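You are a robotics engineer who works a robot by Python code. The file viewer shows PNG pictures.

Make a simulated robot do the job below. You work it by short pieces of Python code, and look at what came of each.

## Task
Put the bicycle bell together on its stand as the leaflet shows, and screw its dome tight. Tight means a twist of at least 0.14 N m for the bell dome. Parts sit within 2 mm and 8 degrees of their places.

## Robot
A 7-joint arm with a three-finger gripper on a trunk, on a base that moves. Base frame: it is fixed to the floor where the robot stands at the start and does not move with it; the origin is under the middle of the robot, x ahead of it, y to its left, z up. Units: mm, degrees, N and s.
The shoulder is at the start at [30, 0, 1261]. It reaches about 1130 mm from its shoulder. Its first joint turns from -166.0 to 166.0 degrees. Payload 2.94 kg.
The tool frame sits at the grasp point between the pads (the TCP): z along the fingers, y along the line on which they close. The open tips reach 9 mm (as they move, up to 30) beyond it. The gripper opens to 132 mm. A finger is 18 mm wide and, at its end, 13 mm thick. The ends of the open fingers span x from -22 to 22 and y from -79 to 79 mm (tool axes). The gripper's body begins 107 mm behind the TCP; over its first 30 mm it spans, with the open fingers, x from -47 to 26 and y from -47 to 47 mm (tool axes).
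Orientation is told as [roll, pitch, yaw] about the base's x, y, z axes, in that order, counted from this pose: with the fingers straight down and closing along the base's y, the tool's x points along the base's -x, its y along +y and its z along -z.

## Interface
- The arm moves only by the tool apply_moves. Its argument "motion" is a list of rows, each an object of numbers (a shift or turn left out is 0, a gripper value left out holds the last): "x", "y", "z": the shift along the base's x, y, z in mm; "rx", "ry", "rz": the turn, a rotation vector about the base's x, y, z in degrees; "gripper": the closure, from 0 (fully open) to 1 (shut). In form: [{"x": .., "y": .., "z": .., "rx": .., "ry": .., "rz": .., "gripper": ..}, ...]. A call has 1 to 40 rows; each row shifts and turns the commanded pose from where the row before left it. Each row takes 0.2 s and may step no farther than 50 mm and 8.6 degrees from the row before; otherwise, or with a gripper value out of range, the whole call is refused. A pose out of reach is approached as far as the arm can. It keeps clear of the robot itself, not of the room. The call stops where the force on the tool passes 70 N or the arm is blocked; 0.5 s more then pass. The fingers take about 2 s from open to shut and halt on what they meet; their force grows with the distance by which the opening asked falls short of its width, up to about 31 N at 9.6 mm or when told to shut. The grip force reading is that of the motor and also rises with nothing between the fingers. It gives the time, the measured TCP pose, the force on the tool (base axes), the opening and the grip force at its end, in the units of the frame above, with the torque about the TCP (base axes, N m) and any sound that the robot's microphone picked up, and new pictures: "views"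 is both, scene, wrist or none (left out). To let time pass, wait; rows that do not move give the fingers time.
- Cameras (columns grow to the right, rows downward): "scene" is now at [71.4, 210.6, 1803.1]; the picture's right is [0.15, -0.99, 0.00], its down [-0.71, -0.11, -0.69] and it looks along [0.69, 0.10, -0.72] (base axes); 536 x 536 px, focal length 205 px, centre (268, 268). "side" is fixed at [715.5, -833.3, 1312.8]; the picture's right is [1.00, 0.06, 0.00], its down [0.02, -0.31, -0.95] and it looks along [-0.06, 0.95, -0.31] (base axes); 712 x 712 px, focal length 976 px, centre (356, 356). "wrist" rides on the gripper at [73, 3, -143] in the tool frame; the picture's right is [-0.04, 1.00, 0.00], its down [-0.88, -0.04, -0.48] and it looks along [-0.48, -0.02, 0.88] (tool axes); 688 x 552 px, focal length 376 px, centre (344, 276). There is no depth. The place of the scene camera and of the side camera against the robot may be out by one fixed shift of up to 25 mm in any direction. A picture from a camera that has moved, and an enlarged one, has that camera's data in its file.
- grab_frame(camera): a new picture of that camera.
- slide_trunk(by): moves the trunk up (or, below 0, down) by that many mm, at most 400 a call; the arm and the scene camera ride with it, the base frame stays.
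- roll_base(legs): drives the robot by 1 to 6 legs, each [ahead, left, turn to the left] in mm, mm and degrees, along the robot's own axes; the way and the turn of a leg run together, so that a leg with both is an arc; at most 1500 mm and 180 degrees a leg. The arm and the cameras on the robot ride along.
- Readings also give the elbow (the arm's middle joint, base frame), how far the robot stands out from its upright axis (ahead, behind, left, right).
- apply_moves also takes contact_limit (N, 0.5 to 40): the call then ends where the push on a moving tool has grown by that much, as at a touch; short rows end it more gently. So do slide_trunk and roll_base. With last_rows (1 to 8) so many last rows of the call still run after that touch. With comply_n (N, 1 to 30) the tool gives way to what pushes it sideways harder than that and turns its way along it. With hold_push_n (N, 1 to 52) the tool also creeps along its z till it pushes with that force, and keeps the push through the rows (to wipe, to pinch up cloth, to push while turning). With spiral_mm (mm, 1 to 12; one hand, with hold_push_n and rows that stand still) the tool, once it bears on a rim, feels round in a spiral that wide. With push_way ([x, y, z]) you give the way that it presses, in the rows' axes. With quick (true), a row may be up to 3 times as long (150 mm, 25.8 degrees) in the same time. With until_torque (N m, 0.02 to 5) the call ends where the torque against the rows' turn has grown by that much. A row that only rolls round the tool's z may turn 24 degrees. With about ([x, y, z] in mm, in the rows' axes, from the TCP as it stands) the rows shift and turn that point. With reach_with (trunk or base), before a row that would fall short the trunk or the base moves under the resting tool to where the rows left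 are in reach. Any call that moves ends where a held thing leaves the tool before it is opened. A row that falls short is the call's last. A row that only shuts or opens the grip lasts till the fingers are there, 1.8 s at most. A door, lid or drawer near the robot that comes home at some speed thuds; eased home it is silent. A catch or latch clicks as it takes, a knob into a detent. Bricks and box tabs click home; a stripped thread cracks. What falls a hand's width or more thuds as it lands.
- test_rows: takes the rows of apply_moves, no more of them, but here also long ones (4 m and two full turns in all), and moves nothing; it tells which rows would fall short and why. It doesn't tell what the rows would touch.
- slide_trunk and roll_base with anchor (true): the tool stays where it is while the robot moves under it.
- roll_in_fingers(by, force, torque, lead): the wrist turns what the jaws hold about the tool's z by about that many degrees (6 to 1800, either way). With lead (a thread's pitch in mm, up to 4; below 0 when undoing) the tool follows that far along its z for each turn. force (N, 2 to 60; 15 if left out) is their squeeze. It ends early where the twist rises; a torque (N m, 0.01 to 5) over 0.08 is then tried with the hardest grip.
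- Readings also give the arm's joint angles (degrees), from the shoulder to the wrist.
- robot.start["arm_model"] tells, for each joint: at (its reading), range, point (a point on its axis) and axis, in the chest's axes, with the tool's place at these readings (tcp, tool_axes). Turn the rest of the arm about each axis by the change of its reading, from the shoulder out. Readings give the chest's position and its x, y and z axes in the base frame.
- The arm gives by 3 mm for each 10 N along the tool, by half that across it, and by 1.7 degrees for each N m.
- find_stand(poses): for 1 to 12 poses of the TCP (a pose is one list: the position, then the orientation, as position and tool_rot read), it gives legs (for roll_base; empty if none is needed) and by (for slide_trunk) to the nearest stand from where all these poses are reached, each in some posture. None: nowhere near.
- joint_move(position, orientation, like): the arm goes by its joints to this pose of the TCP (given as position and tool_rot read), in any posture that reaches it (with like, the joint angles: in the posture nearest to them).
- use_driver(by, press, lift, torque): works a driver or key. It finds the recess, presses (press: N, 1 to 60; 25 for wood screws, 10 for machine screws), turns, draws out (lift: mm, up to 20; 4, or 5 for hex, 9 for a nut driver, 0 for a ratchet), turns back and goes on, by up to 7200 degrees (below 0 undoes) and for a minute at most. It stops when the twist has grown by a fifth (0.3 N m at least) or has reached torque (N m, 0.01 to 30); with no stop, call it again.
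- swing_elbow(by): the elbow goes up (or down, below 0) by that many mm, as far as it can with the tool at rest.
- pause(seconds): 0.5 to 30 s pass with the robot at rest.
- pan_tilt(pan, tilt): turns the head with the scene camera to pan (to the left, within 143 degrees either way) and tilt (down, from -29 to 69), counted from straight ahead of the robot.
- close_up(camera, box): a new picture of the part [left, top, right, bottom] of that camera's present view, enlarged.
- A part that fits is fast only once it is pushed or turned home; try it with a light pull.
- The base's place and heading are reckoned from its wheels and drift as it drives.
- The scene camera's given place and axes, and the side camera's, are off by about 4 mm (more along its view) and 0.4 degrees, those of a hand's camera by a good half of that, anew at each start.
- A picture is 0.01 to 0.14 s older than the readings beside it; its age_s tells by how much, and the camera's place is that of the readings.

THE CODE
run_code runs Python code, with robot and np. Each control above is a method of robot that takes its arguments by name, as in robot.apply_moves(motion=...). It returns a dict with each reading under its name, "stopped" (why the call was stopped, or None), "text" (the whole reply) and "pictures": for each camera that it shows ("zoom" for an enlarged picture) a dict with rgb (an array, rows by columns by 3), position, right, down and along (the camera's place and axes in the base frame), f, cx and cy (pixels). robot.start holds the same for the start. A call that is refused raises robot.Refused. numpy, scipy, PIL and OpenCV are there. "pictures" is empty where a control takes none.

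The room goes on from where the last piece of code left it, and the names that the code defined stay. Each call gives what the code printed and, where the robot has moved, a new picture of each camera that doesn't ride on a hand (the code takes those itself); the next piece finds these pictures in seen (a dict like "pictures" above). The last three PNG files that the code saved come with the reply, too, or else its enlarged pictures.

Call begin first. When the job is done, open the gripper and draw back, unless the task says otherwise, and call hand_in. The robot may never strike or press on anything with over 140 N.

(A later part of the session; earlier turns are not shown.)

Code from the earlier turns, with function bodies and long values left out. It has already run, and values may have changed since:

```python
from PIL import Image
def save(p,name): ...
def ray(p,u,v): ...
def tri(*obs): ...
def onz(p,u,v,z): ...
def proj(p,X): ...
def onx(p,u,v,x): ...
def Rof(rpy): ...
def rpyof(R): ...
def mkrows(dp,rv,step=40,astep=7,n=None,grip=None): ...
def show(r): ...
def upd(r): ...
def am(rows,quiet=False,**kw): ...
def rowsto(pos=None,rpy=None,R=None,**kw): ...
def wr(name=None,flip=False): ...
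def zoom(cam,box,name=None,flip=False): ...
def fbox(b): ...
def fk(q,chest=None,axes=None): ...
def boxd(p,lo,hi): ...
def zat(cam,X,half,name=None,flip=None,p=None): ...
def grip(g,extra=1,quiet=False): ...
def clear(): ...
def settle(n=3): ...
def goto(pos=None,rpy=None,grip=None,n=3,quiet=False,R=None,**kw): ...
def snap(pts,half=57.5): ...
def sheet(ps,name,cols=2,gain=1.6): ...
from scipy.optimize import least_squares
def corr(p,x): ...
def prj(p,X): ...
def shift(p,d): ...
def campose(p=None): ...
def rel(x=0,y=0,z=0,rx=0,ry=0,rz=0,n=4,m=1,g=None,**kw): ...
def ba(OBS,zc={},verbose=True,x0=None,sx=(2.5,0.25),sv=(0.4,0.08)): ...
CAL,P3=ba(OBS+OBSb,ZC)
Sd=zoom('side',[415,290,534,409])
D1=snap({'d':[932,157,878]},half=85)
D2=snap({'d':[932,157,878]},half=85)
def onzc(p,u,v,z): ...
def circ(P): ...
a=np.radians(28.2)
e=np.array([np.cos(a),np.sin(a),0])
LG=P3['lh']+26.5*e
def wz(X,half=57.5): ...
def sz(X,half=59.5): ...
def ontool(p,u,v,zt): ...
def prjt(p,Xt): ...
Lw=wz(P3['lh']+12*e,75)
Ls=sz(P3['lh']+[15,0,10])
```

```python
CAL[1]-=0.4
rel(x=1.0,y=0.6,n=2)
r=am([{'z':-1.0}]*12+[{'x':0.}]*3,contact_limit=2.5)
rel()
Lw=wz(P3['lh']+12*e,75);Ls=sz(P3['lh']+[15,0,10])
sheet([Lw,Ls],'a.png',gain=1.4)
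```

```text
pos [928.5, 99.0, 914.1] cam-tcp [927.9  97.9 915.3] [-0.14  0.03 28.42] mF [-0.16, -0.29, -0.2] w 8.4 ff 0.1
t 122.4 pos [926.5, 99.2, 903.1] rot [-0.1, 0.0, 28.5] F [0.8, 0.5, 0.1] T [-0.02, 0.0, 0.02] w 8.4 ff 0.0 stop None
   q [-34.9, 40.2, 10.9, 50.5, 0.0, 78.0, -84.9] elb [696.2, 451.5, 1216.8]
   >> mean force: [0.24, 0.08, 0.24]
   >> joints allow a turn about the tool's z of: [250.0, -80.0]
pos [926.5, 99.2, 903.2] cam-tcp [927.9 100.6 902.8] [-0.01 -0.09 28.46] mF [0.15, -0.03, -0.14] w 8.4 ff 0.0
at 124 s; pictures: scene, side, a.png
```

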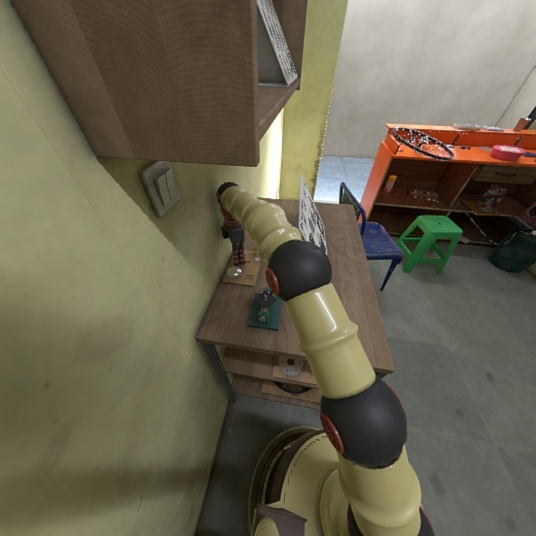

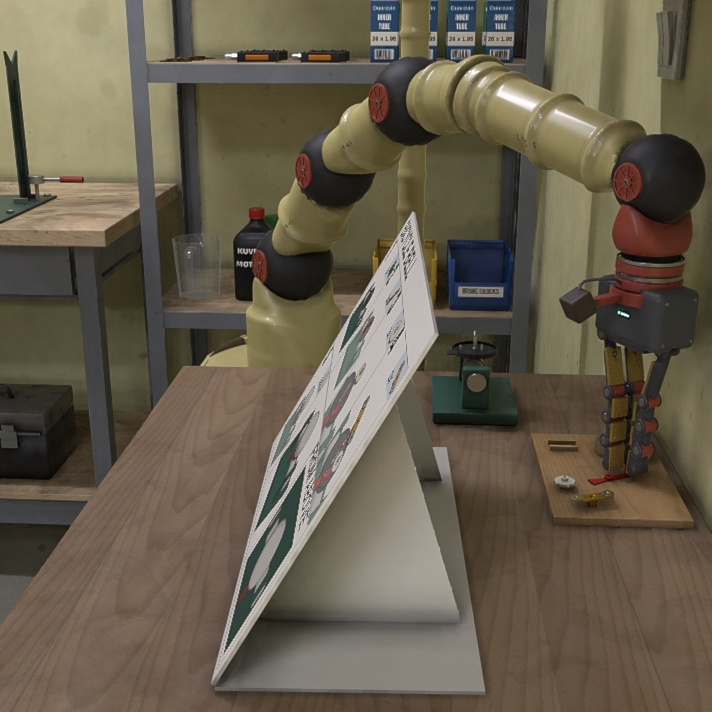

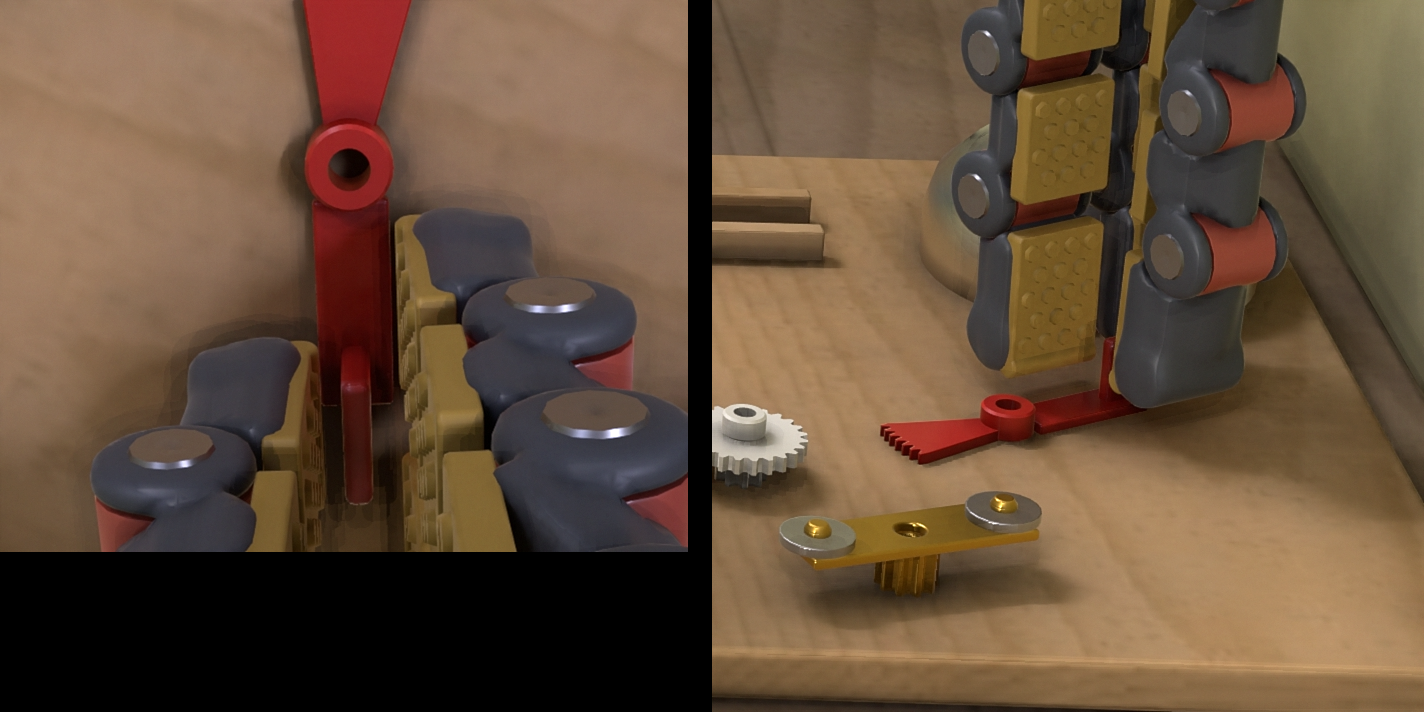

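```python
print('hub',ontool(Lw,349,170,30.2),'paddle',ontool(Lw,359,503,22.3),ontool(Lw,356,384,22.3))
print('pads',ontool(Lw,317,345,28.7),ontool(Lw,396,220,28.7),ontool(Lw,400,388,28.7))
```

```text
hub [26.50580002 -0.33885927 30.2       ] paddle [-6.69641961 -0.81090764 22.3       ] [ 6.73528094 -0.5407147  22.3       ]
pads [ 8.68076605 -4.4929739  28.7       ] [21.6279258   4.16831939 28.7       ] [ 3.46758666  3.99949772 28.7       ]
at 124 s; pictures: none, as the robot has not moved
```

```python
rel(x=0.2,y=-0.35,z=-0.4,n=2)
rel(g=1.0,n=6)
Lw0=wz(P3['lh']+12*e,75);Ls0=sz(P3['lh']+[15,0,10])
rel(z=12,m=4)
Lw=wz(P3['lh']+12*e+[0,0,12],75);Ls=sz(P3['lh']+[15,0,10])
sheet([Lw0,Ls0,Lw,Ls],'a.png',gain=1.4)
```

```text
pos [926.5, 99.2, 903.2] cam-tcp [927.9 100.6 902.8] [-0.01 -0.09 28.46] mF [0.32, -0.06, -0.16] w 8.4 ff 0.1
pos [926.5, 98.8, 903.1] cam-tcp [928.6  99.3 902.7] [-0.12  0.07 28.51] mF [-0.1, 0.08, 0.03] w 2.5 ff 28.2
pos [928.6, 98.5, 913.6] cam-tcp [927.5  97.1 914.6] [-0.11  0.08 28.4 ] mF [-0.13, 0.11, -0.02] w 2.5 ff 28.1
at 128 s; pictures: scene, side, a.png
```

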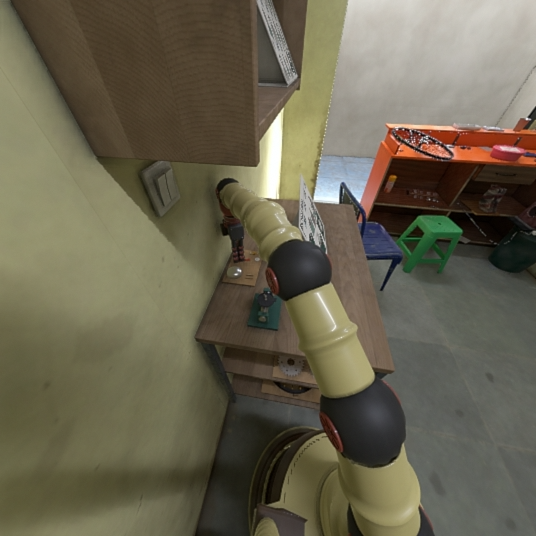

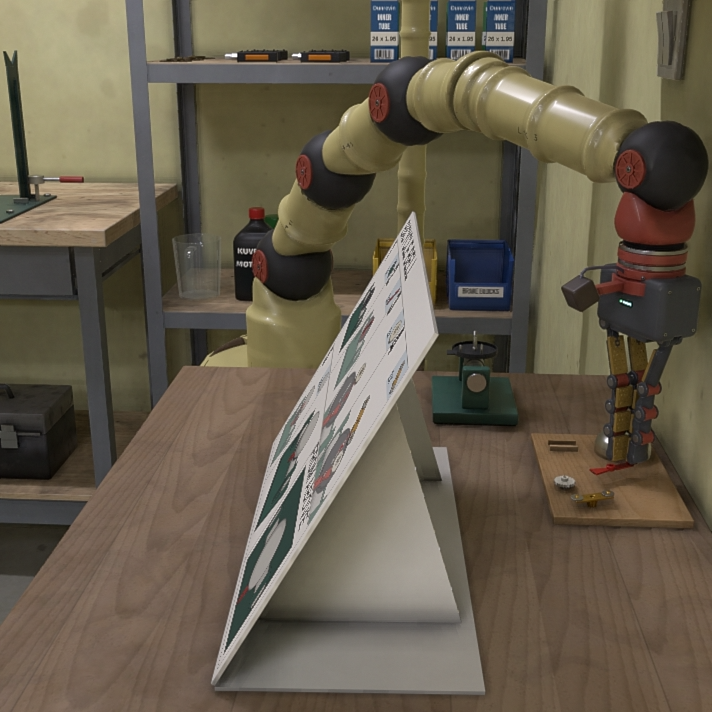

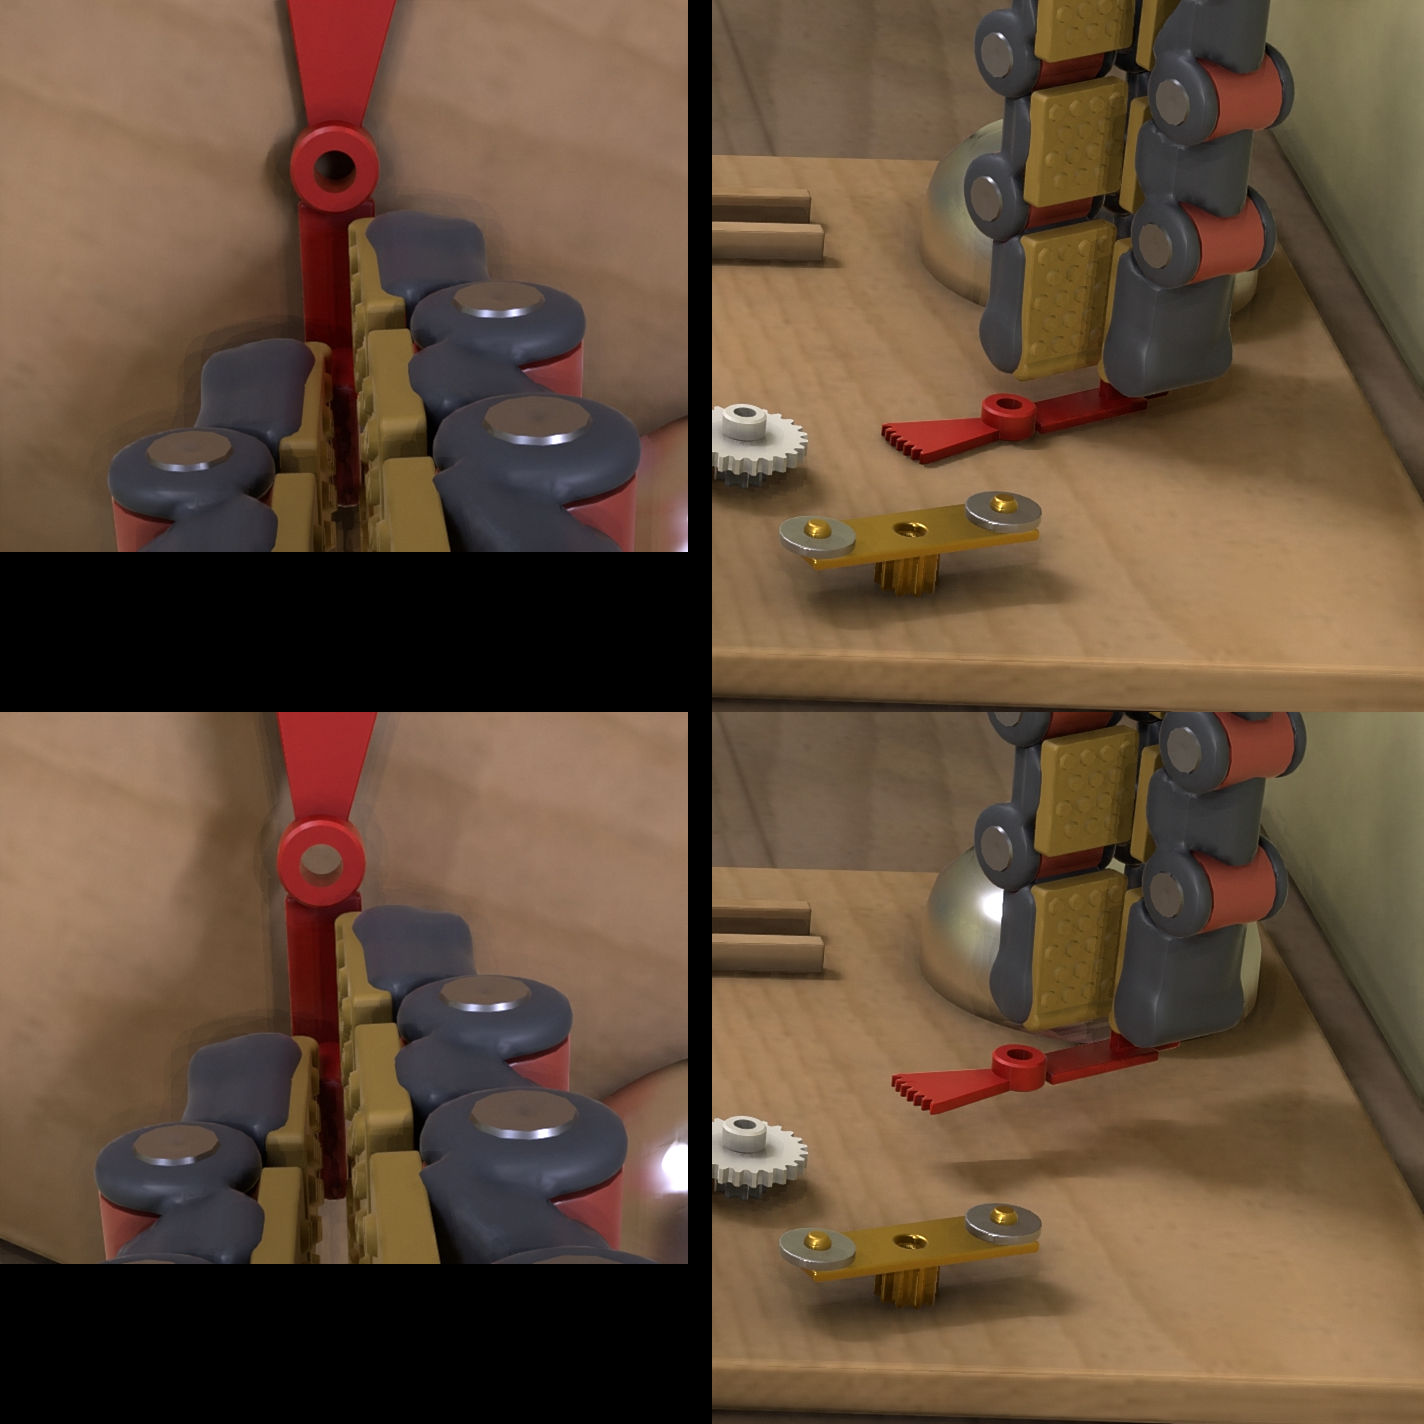

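```python
HT=ontool(Lw,321,151,30.1);print('hub in tool',HT)
goto([915,100,945],[0,0,28.2])
goto([855,180,975],[0,0,-40]);clear()
goto([840,200,1000],[0,0,-130]);clear()
goto([780,280,1002],[0,0,-190.8]);clear()
Rg=Rof([0,0,169.2])
tgt=P3['lpin']-Rg@HT;print(tgt)
goto([tgt[0],tgt[1],1000],R=Rg);clear()
rel(z=-14,m=3)
Lw=wz(P3['lpin']+[6,-1,8],65);Ls=sz(P3['lpin']+[0,0,5])
sheet([Lw,Ls],'a.png',gain=1.4)
```

```text
hub in tool [26.55533305 -0.24910429 30.1       ]
pos [914.3, 100.4, 945.4] rot [-0.1, 0.2, 28.4] w 2.5 ff 28.2 mF [-0.32, 0.17, 0.32]
pos [855.7, 181.1, 976.0] rot [0.3, -0.1, -40.2] w 2.5 ff 28.3 mF [-0.37, 0.25, -0.03]
   axis clearance: shelf 94 leaflet 116 wall 144 chestz 940
pos [839.8, 200.3, 1000.4] rot [-0.6, -0.1, -129.9] w 2.5 ff 28.2 mF [-0.4, -0.02, 0.25]
   axis clearance: shelf 85 leaflet 104 wall 160 chestz 940
pos [780.7, 280.4, 1001.7] rot [0.2, -0.5, 169.3] w 2.5 ff 28.4 mF [-0.39, -0.04, -0.16]
   axis clearance: shelf 98 leaflet 119 wall 219 chestz 938
[736.73613723 305.3996176  969.24732428]
pos [736.1, 305.6, 1000.2] rot [0.1, 0.4, 169.3] w 2.5 ff 27.7 mF [-0.24, 0.19, 0.12]
   axis clearance: shelf 122 leaflet 137 wall 263 chestz 938
pos [735.7, 305.2, 984.6] cam-tcp [735.5 305.9 984.7] [ -0.02   0.24 169.14] mF [0.11, 0.0, -0.04] w 2.5 ff 27.8
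at 141 s; pictures: scene, side, a.png
```

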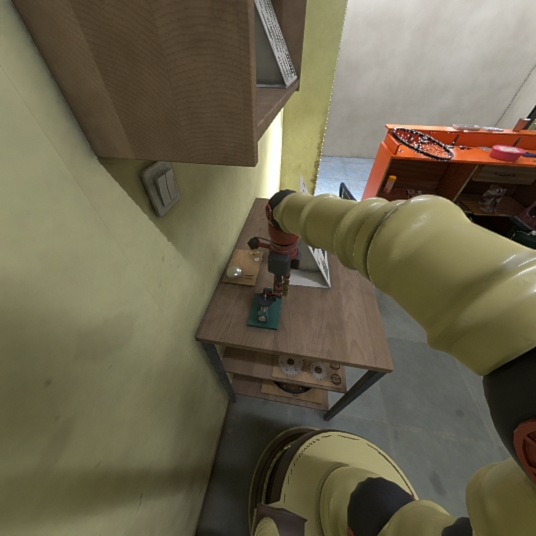

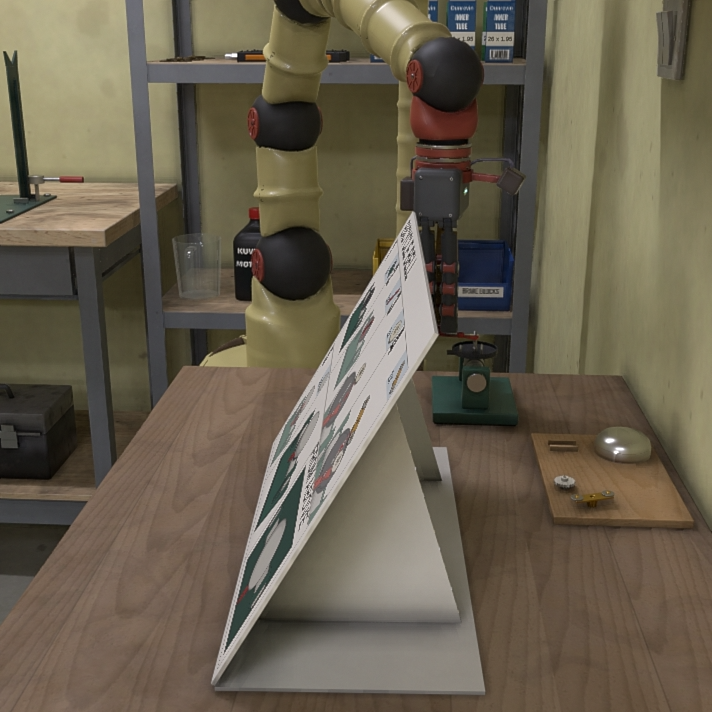

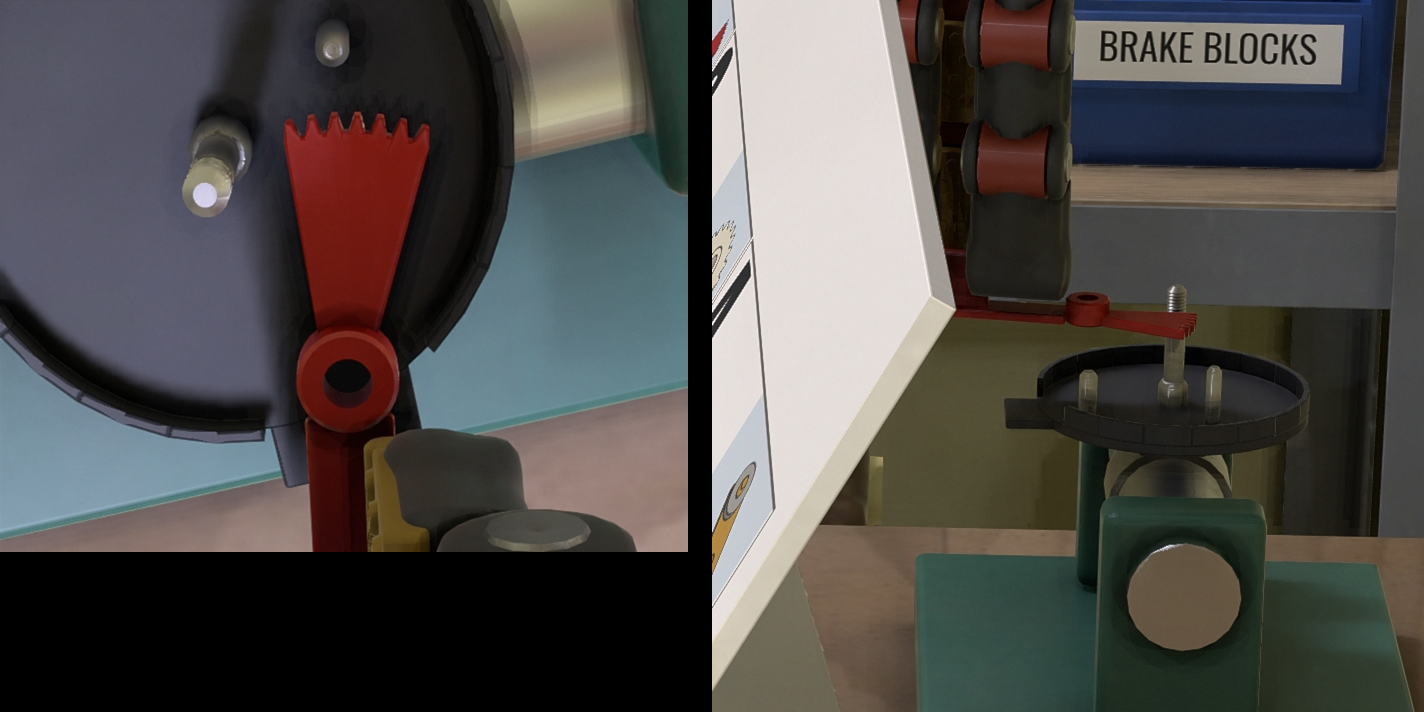

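```python
def fitshift(p,obs):
    def res(d):
        q=shift(p,np.r_[d,0,0,0]);return np.concatenate([prj(q,P3[k])-u for k,u in obs.items()]+[d*0.3])
    s=least_squares(res,np.zeros(3));return s.x,s.fun[:-3].round(1)
# side camera: shift fitted on the pins (picture Sd, drawn 3x from offset 150)
sd_obs={'post':(150+636/3,150+287/3),'lpin':(150+371/3,150+541/3),'gpin':(150+748/3,150+527/3)}
Sd0=shift(Sd,np.array([-5.5,5.5,-14.5,0,0,0]))
d,r_=fitshift(Sd0,sd_obs);SSH=np.array([-5.5,5.5,-14.5])+d;print(SSH,r_)
def sc(p): return shift(p,np.r_[SSH,0,0,0])
def ony(p,u,v,y):
    o,d=ray(p,u,v);return o+d*(y-o[1])/d[1]
def locate(Lw,refs,hub_w,Ls,hub_s):
    p=corr(Lw,CAL)
    # horizontal shift of the wrist view from the reference points
    sh=np.mean([P3[k]-onzc(Lw,*u,P3[k][2]) for k,u in refs.items()],0)
    print(' refs',[(k,(P3[k]-onzc(Lw,*u,P3[k][2])).round(2)) for k,u in refs.items()])
    q=shift(p,np.r_[sh,0,0,0])
    o1,d1=ray(q,*hub_w);o2,d2=ray(sc(Ls),*hub_s)
    A=np.zeros((3,3));b=np.zeros(3)
    for o,d in((o1,d1),(o2,d2)):
        M=np.eye(3)-np.outer(d,d);A+=M;b+=M@o
    X=np.linalg.solve(A,b);miss=np.linalg.norm(np.cross(X-o1,d1))*2
    return X,miss
X,m=locate(Lw,{'post':(204,195),'gpin':(333,50)},(348,384),Ls,(375,297))
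print(X.round(2),m,'offset to pin',(P3['lpin']-X).round(2),prj(sc(Ls),P3['lpin']))
a1=onzc(Lw,348,384,954.6);a2=onzc(Lw,358,112,951.5);print('lever dir',np.degrees(np.arctan2(*(a2-a1)[1::-1])))
```

```text
[ -9.75234032   4.95123371 -16.10255466] [ 0.4 -0.7  0.   0.7 -0.6  0. ]
 refs [('post', array([ 0.83, -0.49,  0.  ])), ('gpin', array([ 0.89, -0.45,  0.  ]))]
[762.16 300.66 954.85] 0.29366505232992324 offset to pin [  0.71   0.01 -15.7 ] [376.61196065 371.72797847]
lever dir -15.637645730237917
at 141 s; pictures: none, as the robot has not moved
```

```python
rel(x=0.7,z=-9,m=5)
Lw=wz(P3['lpin']+[10,-1,3],57.5);Ls=sz(P3['lpin']+[8,0,5])
def big(p,X,half=120,k=3):
    c=prj(sc(p),X).astype(int);x0=max(c[0]-half,0);y0=max(c[1]-half,0)
    print('crop origin',x0,y0,'scale',k)
    return np.array(Image.fromarray(p['rgb'][y0:y0+2*half,x0:x0+2*half]).resize((2*half*k,2*half*k),Image.BICUBIC))
sheet([Lw,big(Ls,P3['lpin']+[8,0,3])],'a.png',gain=1.5)
```

```text
pos [736.4, 304.8, 976.9] cam-tcp [736.4 305.2 976.6] [ -0.     0.24 169.2 ] mF [-0.18, 0.02, -0.1] w 2.5 ff 28.2
crop origin 256 237 scale 3
at 143 s; pictures: scene, side, a.png
```

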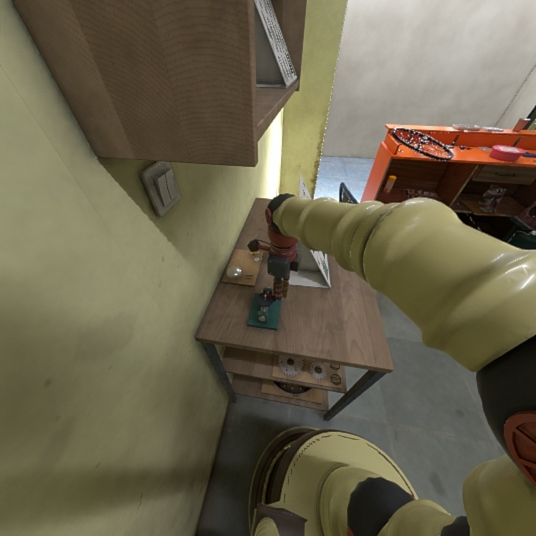

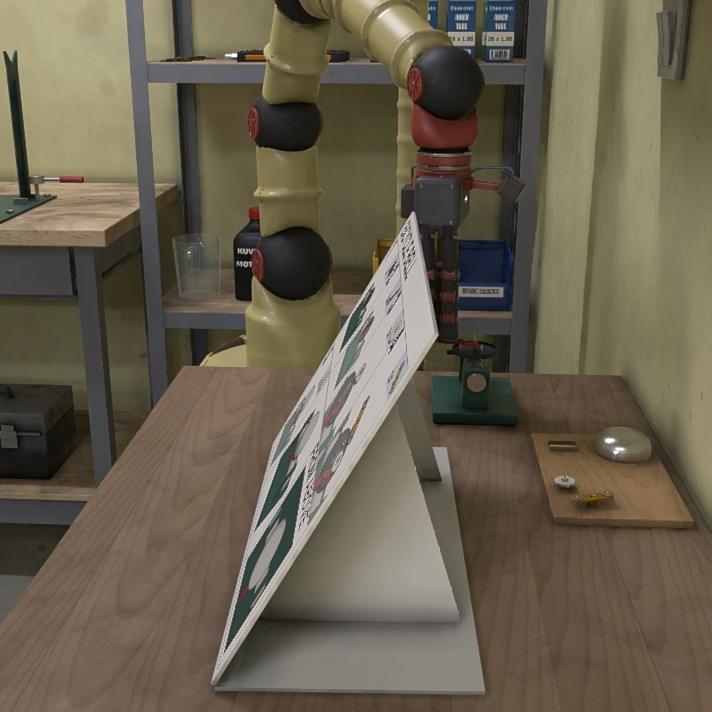

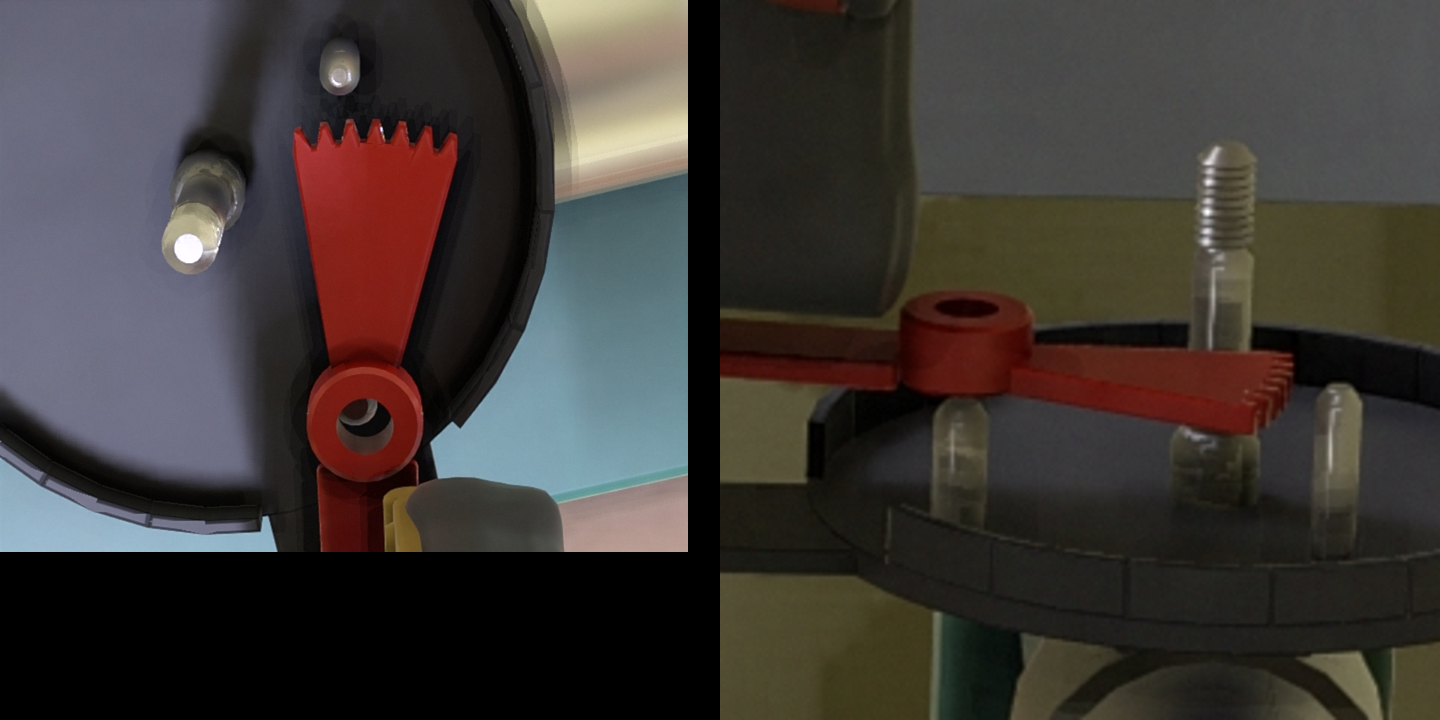

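```python
X,m=locate(Lw,{'post':(188,248),'gpin':(340,75)},(364.5,425),Ls,(256+(968-720)/3,237+308/3))
print(X.round(2),m,'offset to pin',(P3['lpin']-X).round(2))
```

```text
refs [('post', array([ 0.66, -0.63,  0.  ])), ('gpin', array([ 0.65, -0.6 ,  0.  ]))]
[763.03 299.94 946.03] 0.011999217575579016 offset to pin [-0.16  0.73 -6.88]
at 143 s; pictures: none, as the robot has not moved
```

```python
rel(x=-0.15,y=0.7,z=-1.0,m=2)
Lw=wz(P3['lpin']+[10,-1,3],57.5);Ls=sz(P3['lpin']+[8,0,5])
sheet([Lw,big(Ls,P3['lpin']+[8,0,3])],'a.png',gain=1.5)
```

```text
pos [736.1, 304.9, 974.6] cam-tcp [735.1 305.7 974.7] [ -0.04   0.29 169.14] mF [0.4, -0.06, 0.08] w 2.5 ff 27.9
crop origin 256 237 scale 3
at 145 s; pictures: scene, side, a.png
```

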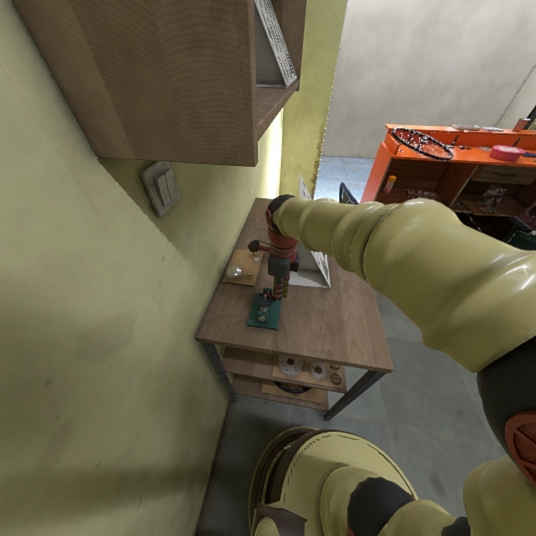

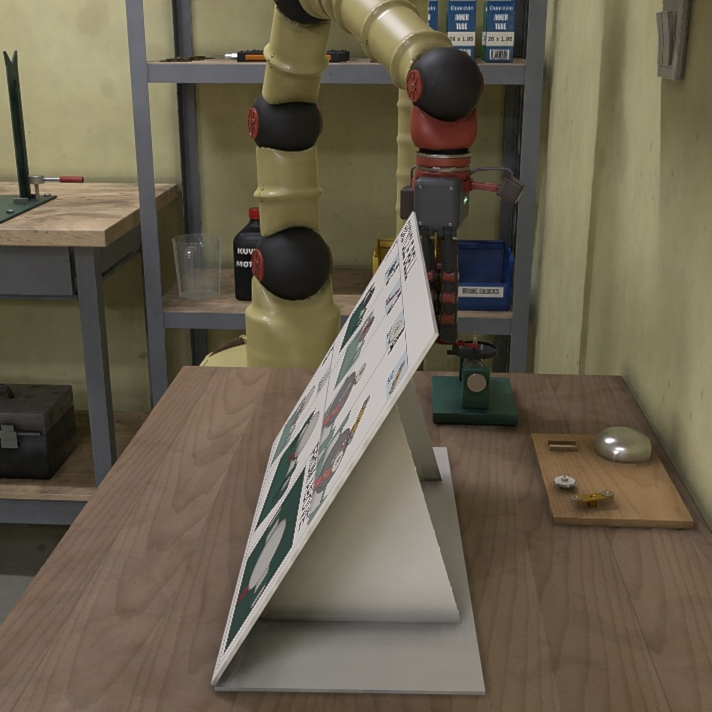

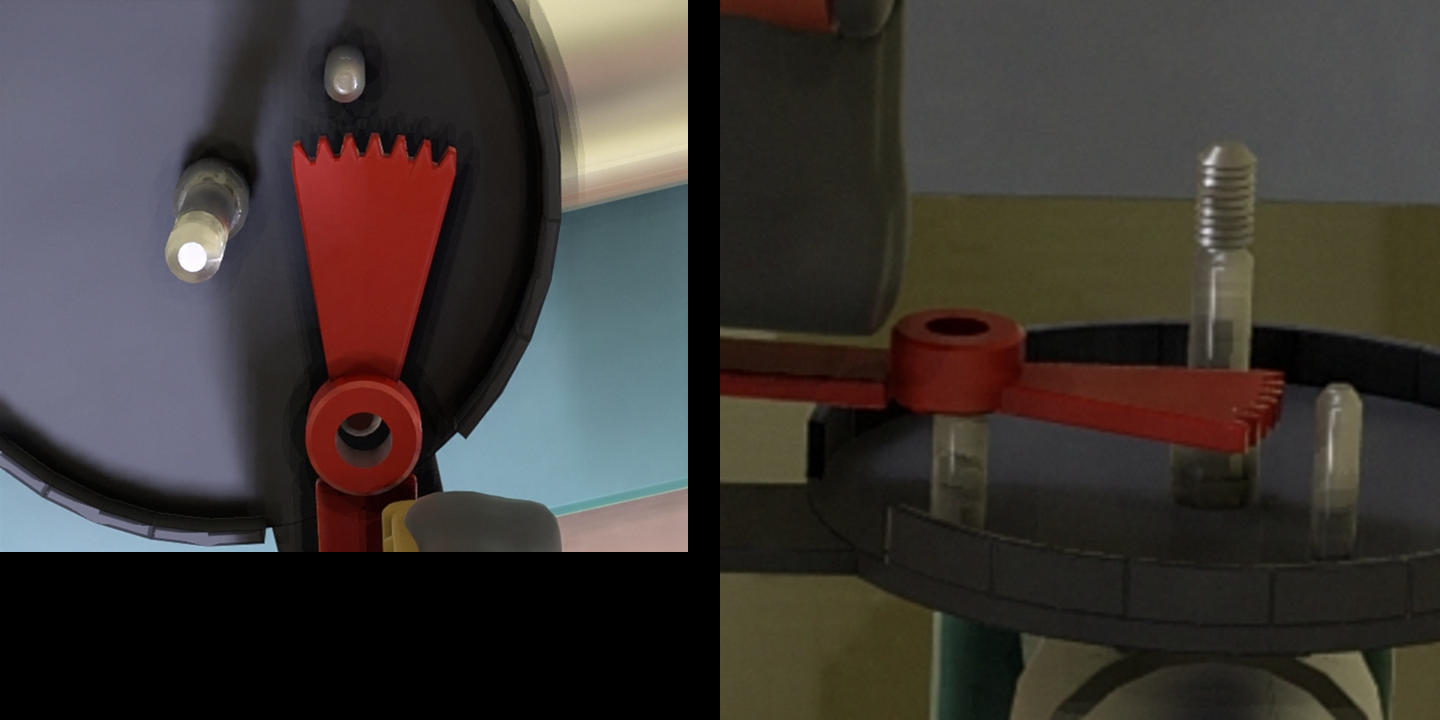

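```python
X,m=locate(Lw,{'post':(192,257),'gpin':(345,81)},(363,440),Ls,(256+(957-720)/3,237+325/3))
off=P3['lpin']-X;print(X.round(2),m,'offset to pin',off.round(2))
rel(x=off[0]*0.7,y=off[1]*0.7,n=2)
r=am([{'z':-0.5}]*10+[{'x':0.}]*3,contact_limit=2.5)
rel()
Lw=wz(P3['lpin']+[10,-1,3],57.5);Ls=sz(P3['lpin']+[8,0,5])
sheet([Lw,big(Ls,P3['lpin']+[8,0,3])],'a.png',gain=1.5)
```

```text
refs [('post', array([ 1.44, -0.4 ,  0.  ])), ('gpin', array([ 1.35, -0.4 ,  0.  ]))]
[762.42 300.63 944.59] 0.09259200810359174 offset to pin [ 0.45  0.04 -5.44]
pos [736.1, 304.9, 974.5] cam-tcp [735.2 305.7 974.7] [ -0.04   0.29 169.14] mF [-0.42, 0.11, 0.41] w 2.5 ff 27.6
t 148.1 pos [736.4, 305.0, 970.6] rot [0.1, 0.4, 169.3] F [-0.5, -0.2, 0.4] T [-0.02, -0.01, -0.03] w 2.5 ff 27.4 stop None
   q [-29.4, -4.9, 22.5, 95.2, 0.2, 66.7, 128.8] elb [546.5, 659.4, 1363.2]
   >> mean force: [-0.2, 0.21, 0.09]
   >> joints allow a turn about the tool's z of: [40.0, -300.0]
pos [736.4, 305.0, 970.6] cam-tcp [736.9 304.8 970.2] [  0.05   0.31 169.13] mF [0.18, -0.07, -0.12] w 2.5 ff 27.5
crop origin 256 237 scale 3
at 149 s; pictures: scene, side, a.png
```

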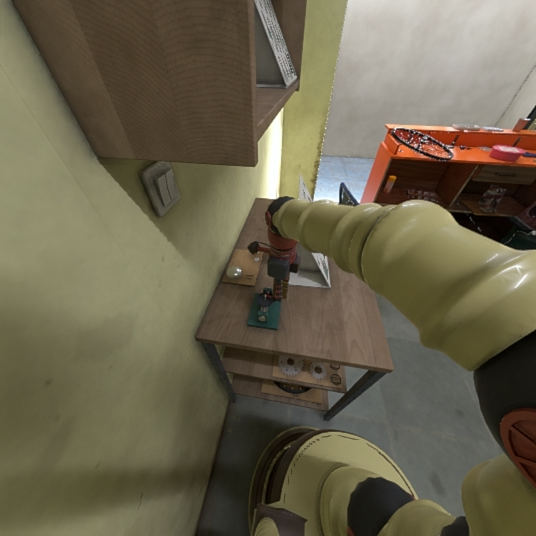

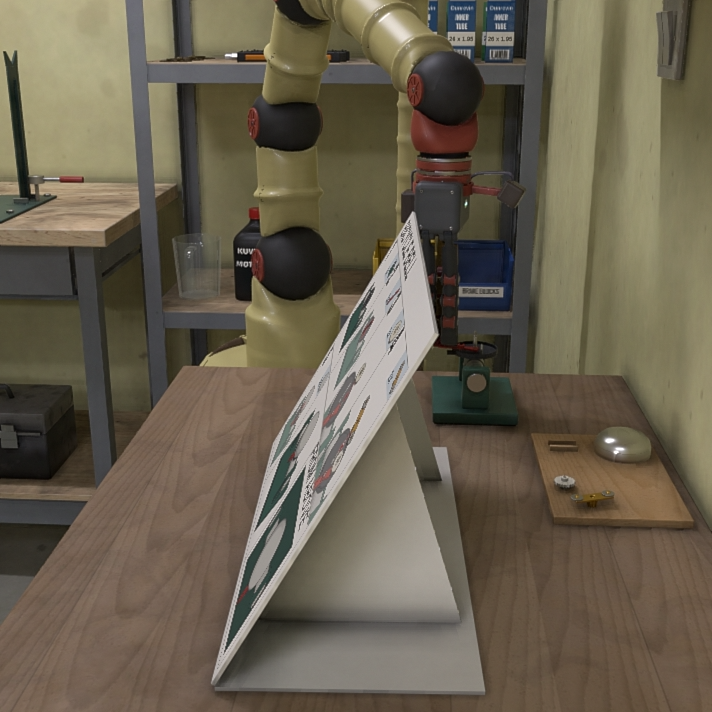

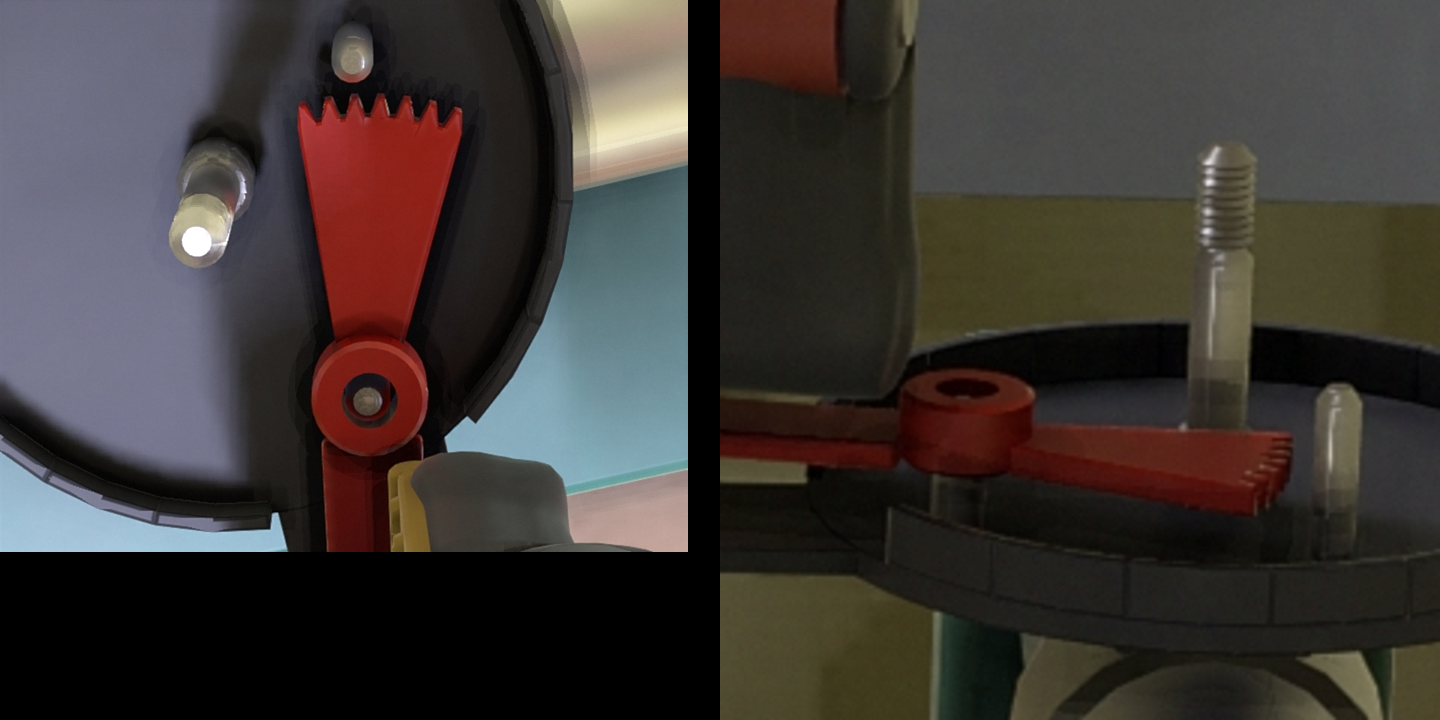

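```python
r=am([{'z':-0.5}]*14+[{'x':0.}]*3,contact_limit=2.5)
rel()
Lw=wz(P3['lpin']+[10,-1,0],57.5);Ls=sz(P3['lpin']+[8,0,5])
sheet([Lw,big(Ls,P3['lpin']+[0,0,0])],'a.png',gain=1.5)
```

```text
t 152.3 pos [736.4, 305.5, 965.1] rot [0.1, 0.4, 169.3] F [-0.7, -0.5, -0.1] T [0.0, -0.03, 0.01] w 2.5 ff 27.8 stop stopped in row 13: the force on the tool changed by as much as was asked; the commanded pose now lies on the row's line, as far along as the tool got
   q [-29.4, -4.9, 22.8, 95.6, 0.2, 66.1, 128.8] elb [546.5, 659.4, 1363.2]
   >> joints allow a turn about the tool's z of: [40.0, -300.0]
   >> stopped in row 13: the force on the tool changed by as much as was asked; the commanded pose now lies on the row's line, as far along as the tool got
pos [736.4, 305.5, 965.2] cam-tcp [735.  306.  965.1] [  0.05   0.15 169.16] mF [0.0, 0.25, 0.21] w 2.5 ff 28.1
crop origin 216 251 scale 3
at 153 s; pictures: scene, side, a.png
```

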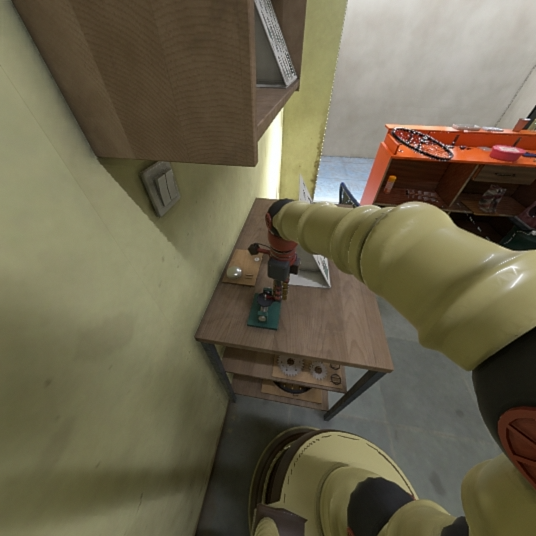

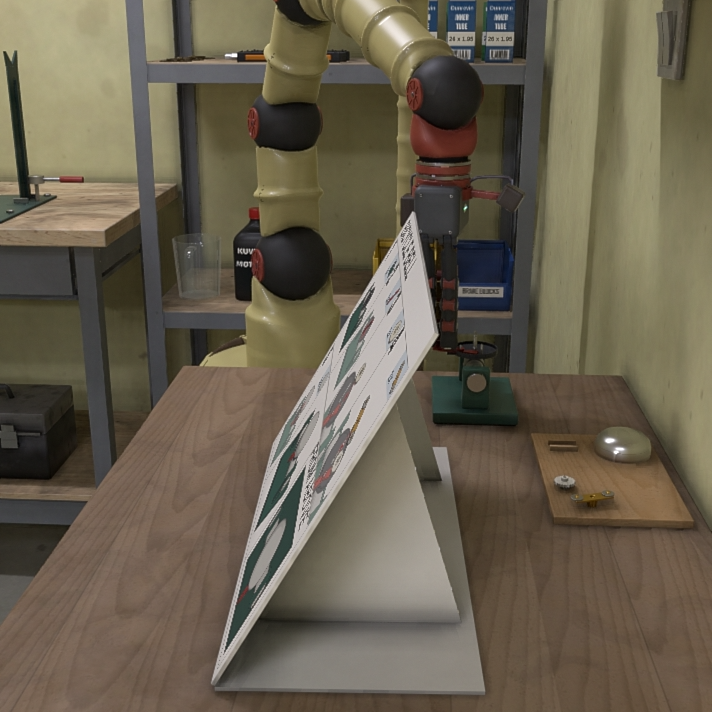

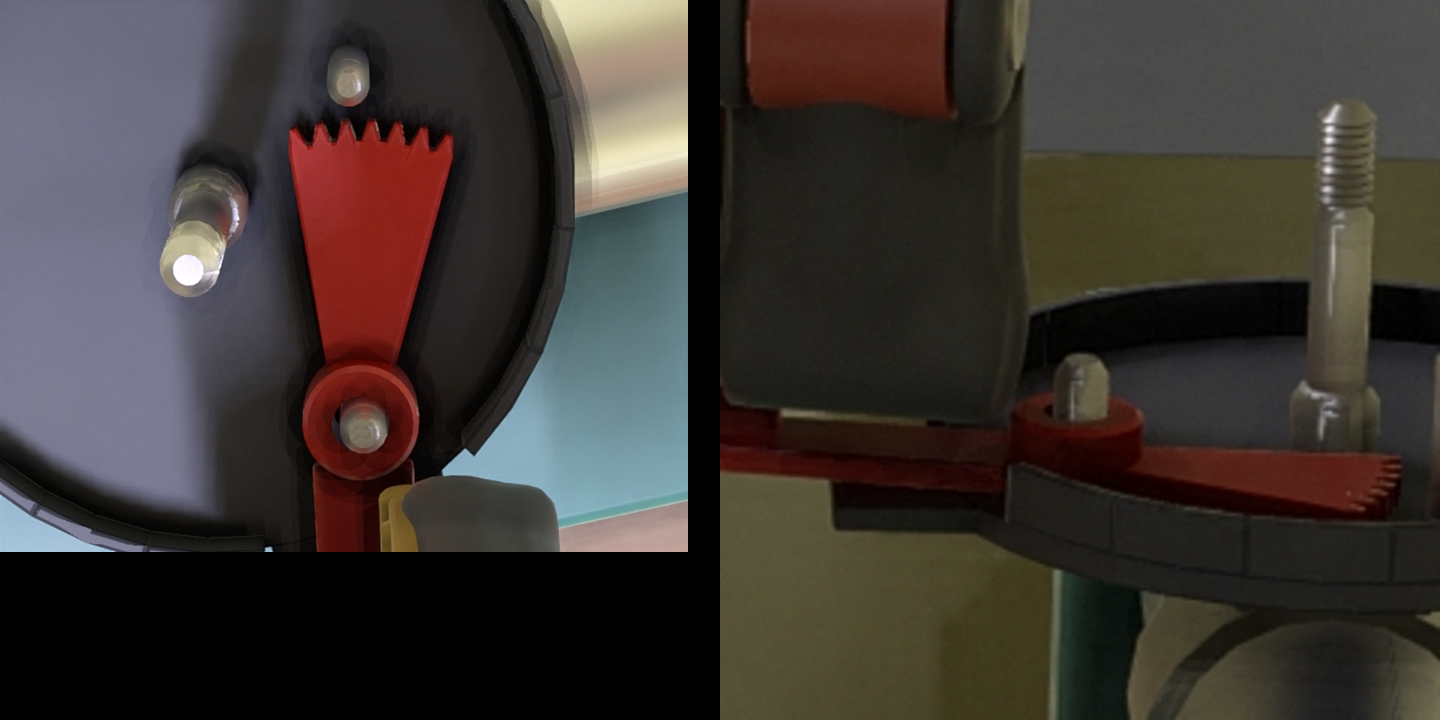

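```python
rel(g=0.91,n=6)
rel(z=14,m=7)
rel(z=22,m=2)
goto([770,305,1002],[0,0,169.2],grip=0.6)
Lw=wz(P3['lpin']+[-3,0,0],75);Ls=sz(P3['lpin']+[8,0,5])
sheet([Lw,big(Ls,P3['lpin']+[0,0,0],half=180,k=2)],'a.png',gain=1.5)
```

```text
pos [736.6, 305.3, 965.3] cam-tcp [736.5 306.2 966.7] [ -0.1    0.06 168.89] mF [0.07, 0.09, 0.11] w 12.2 ff 0.1
pos [736.1, 304.7, 980.7] cam-tcp [737.4 305.8 979.3] [ -0.06   0.14 168.93] mF [-0.07, 0.14, -0.06] w 12.2 ff 0.1
pos [735.5, 305.5, 1002.4] cam-tcp [ 736.3  304.9 1002.3] [ -0.02   0.07 168.89] mF [0.08, 0.27, 0.18] w 12.2 ff 0.1
pos [772.1, 304.2, 1001.8] rot [0.2, 0.0, 169.3] w 53.2 ff 0.0 mF [0.67, -0.23, -0.4]
crop origin 156 191 scale 2
at 160 s; pictures: scene, side, a.png
```

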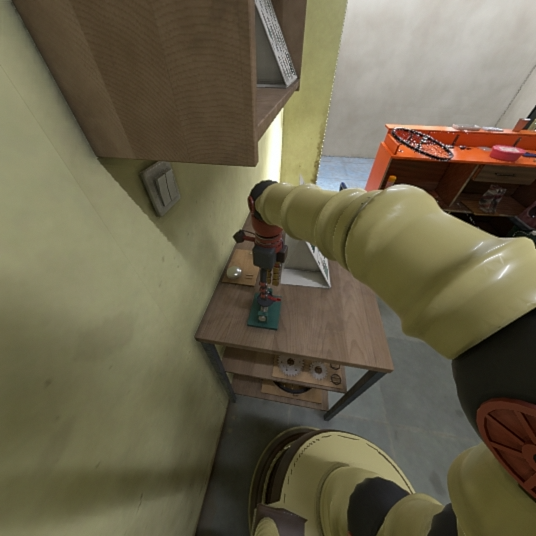

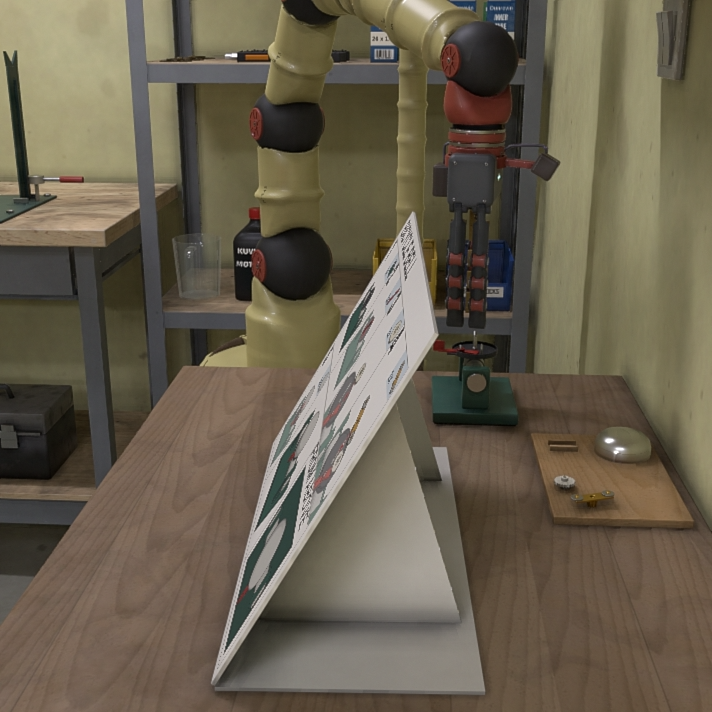

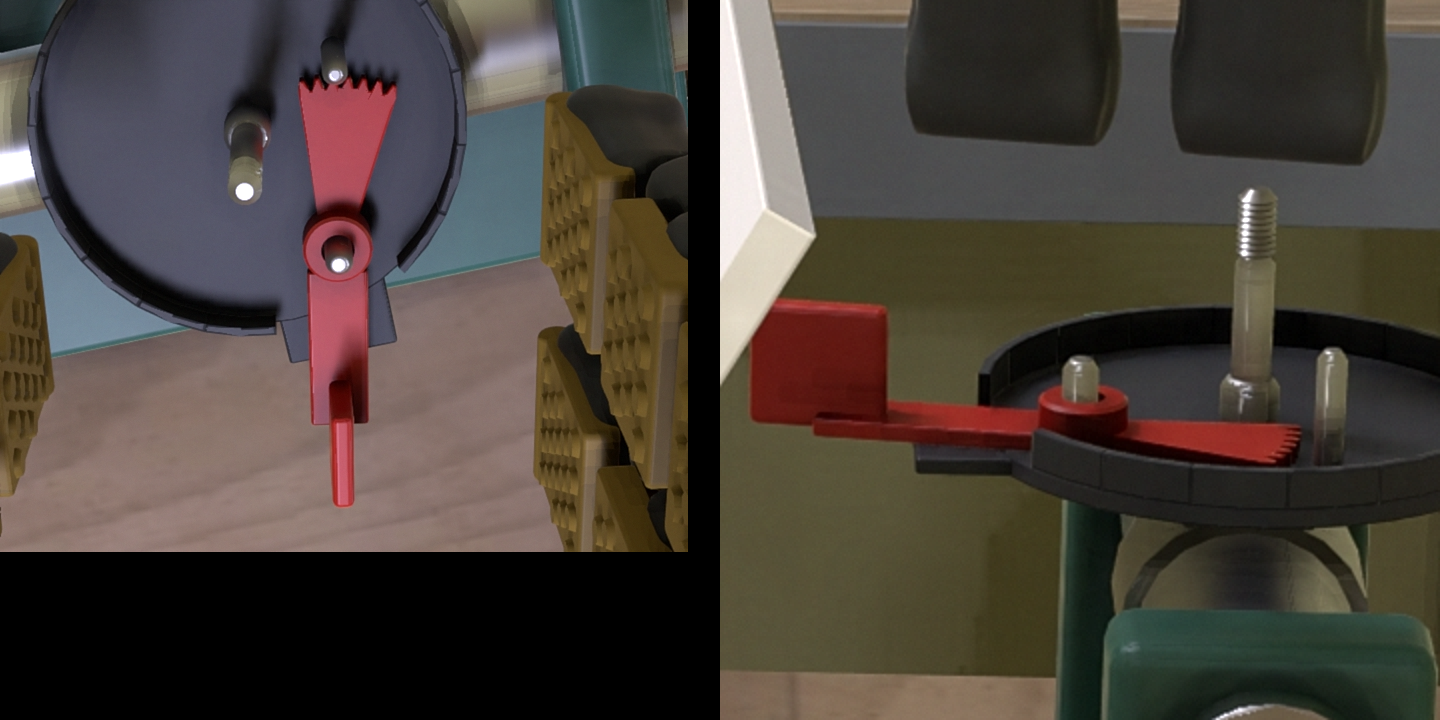

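```python
YG=-60.7
goto([800,260,1003],[0,0,-130],grip=0.77)
goto([845,170,985],[0,0,YG]);clear()
G=P3['gh']
goto([G[0],G[1],940],[0,0,YG]);clear()
goto([G[0],G[1],915],[0,0,YG],step=8)
rel()
Lw=wz(G,65);Ls=sz(G+[0,0,8])
sheet([Lw,big(Ls,G+[0,0,5],half=180,k=2)],'a.png',gain=1.2)
```

```text
pos [799.1, 261.0, 1001.0] rot [-0.1, 0.1, -130.1] w 30.8 ff 0.0 mF [0.47, -0.41, 0.05]
pos [844.7, 169.2, 985.0] rot [0.0, 0.1, -60.7] w 30.8 ff 0.1 mF [0.08, -0.36, 0.02]
   axis clearance: shelf 97 leaflet 105 wall 155 chestz 939
pos [857.0, 67.0, 940.5] rot [0.0, 0.1, -60.7] w 30.8 ff 0.0 mF [-0.01, -0.66, 0.12]
   axis clearance: shelf 161 leaflet 108 wall 142 chestz 938
pos [858.3, 65.7, 914.6] rot [0.0, 0.0, -60.7] w 30.8 ff 0.1 mF [0.09, 0.23, -0.32]
pos [858.3, 65.6, 914.5] cam-tcp [857.6  64.9 915.4] [ -0.12  -0.03 -60.7 ] mF [0.07, 0.08, 0.05] w 30.8 ff 0.2
crop origin 201 182 scale 2
at 170 s; pictures: scene, side, a.png
```

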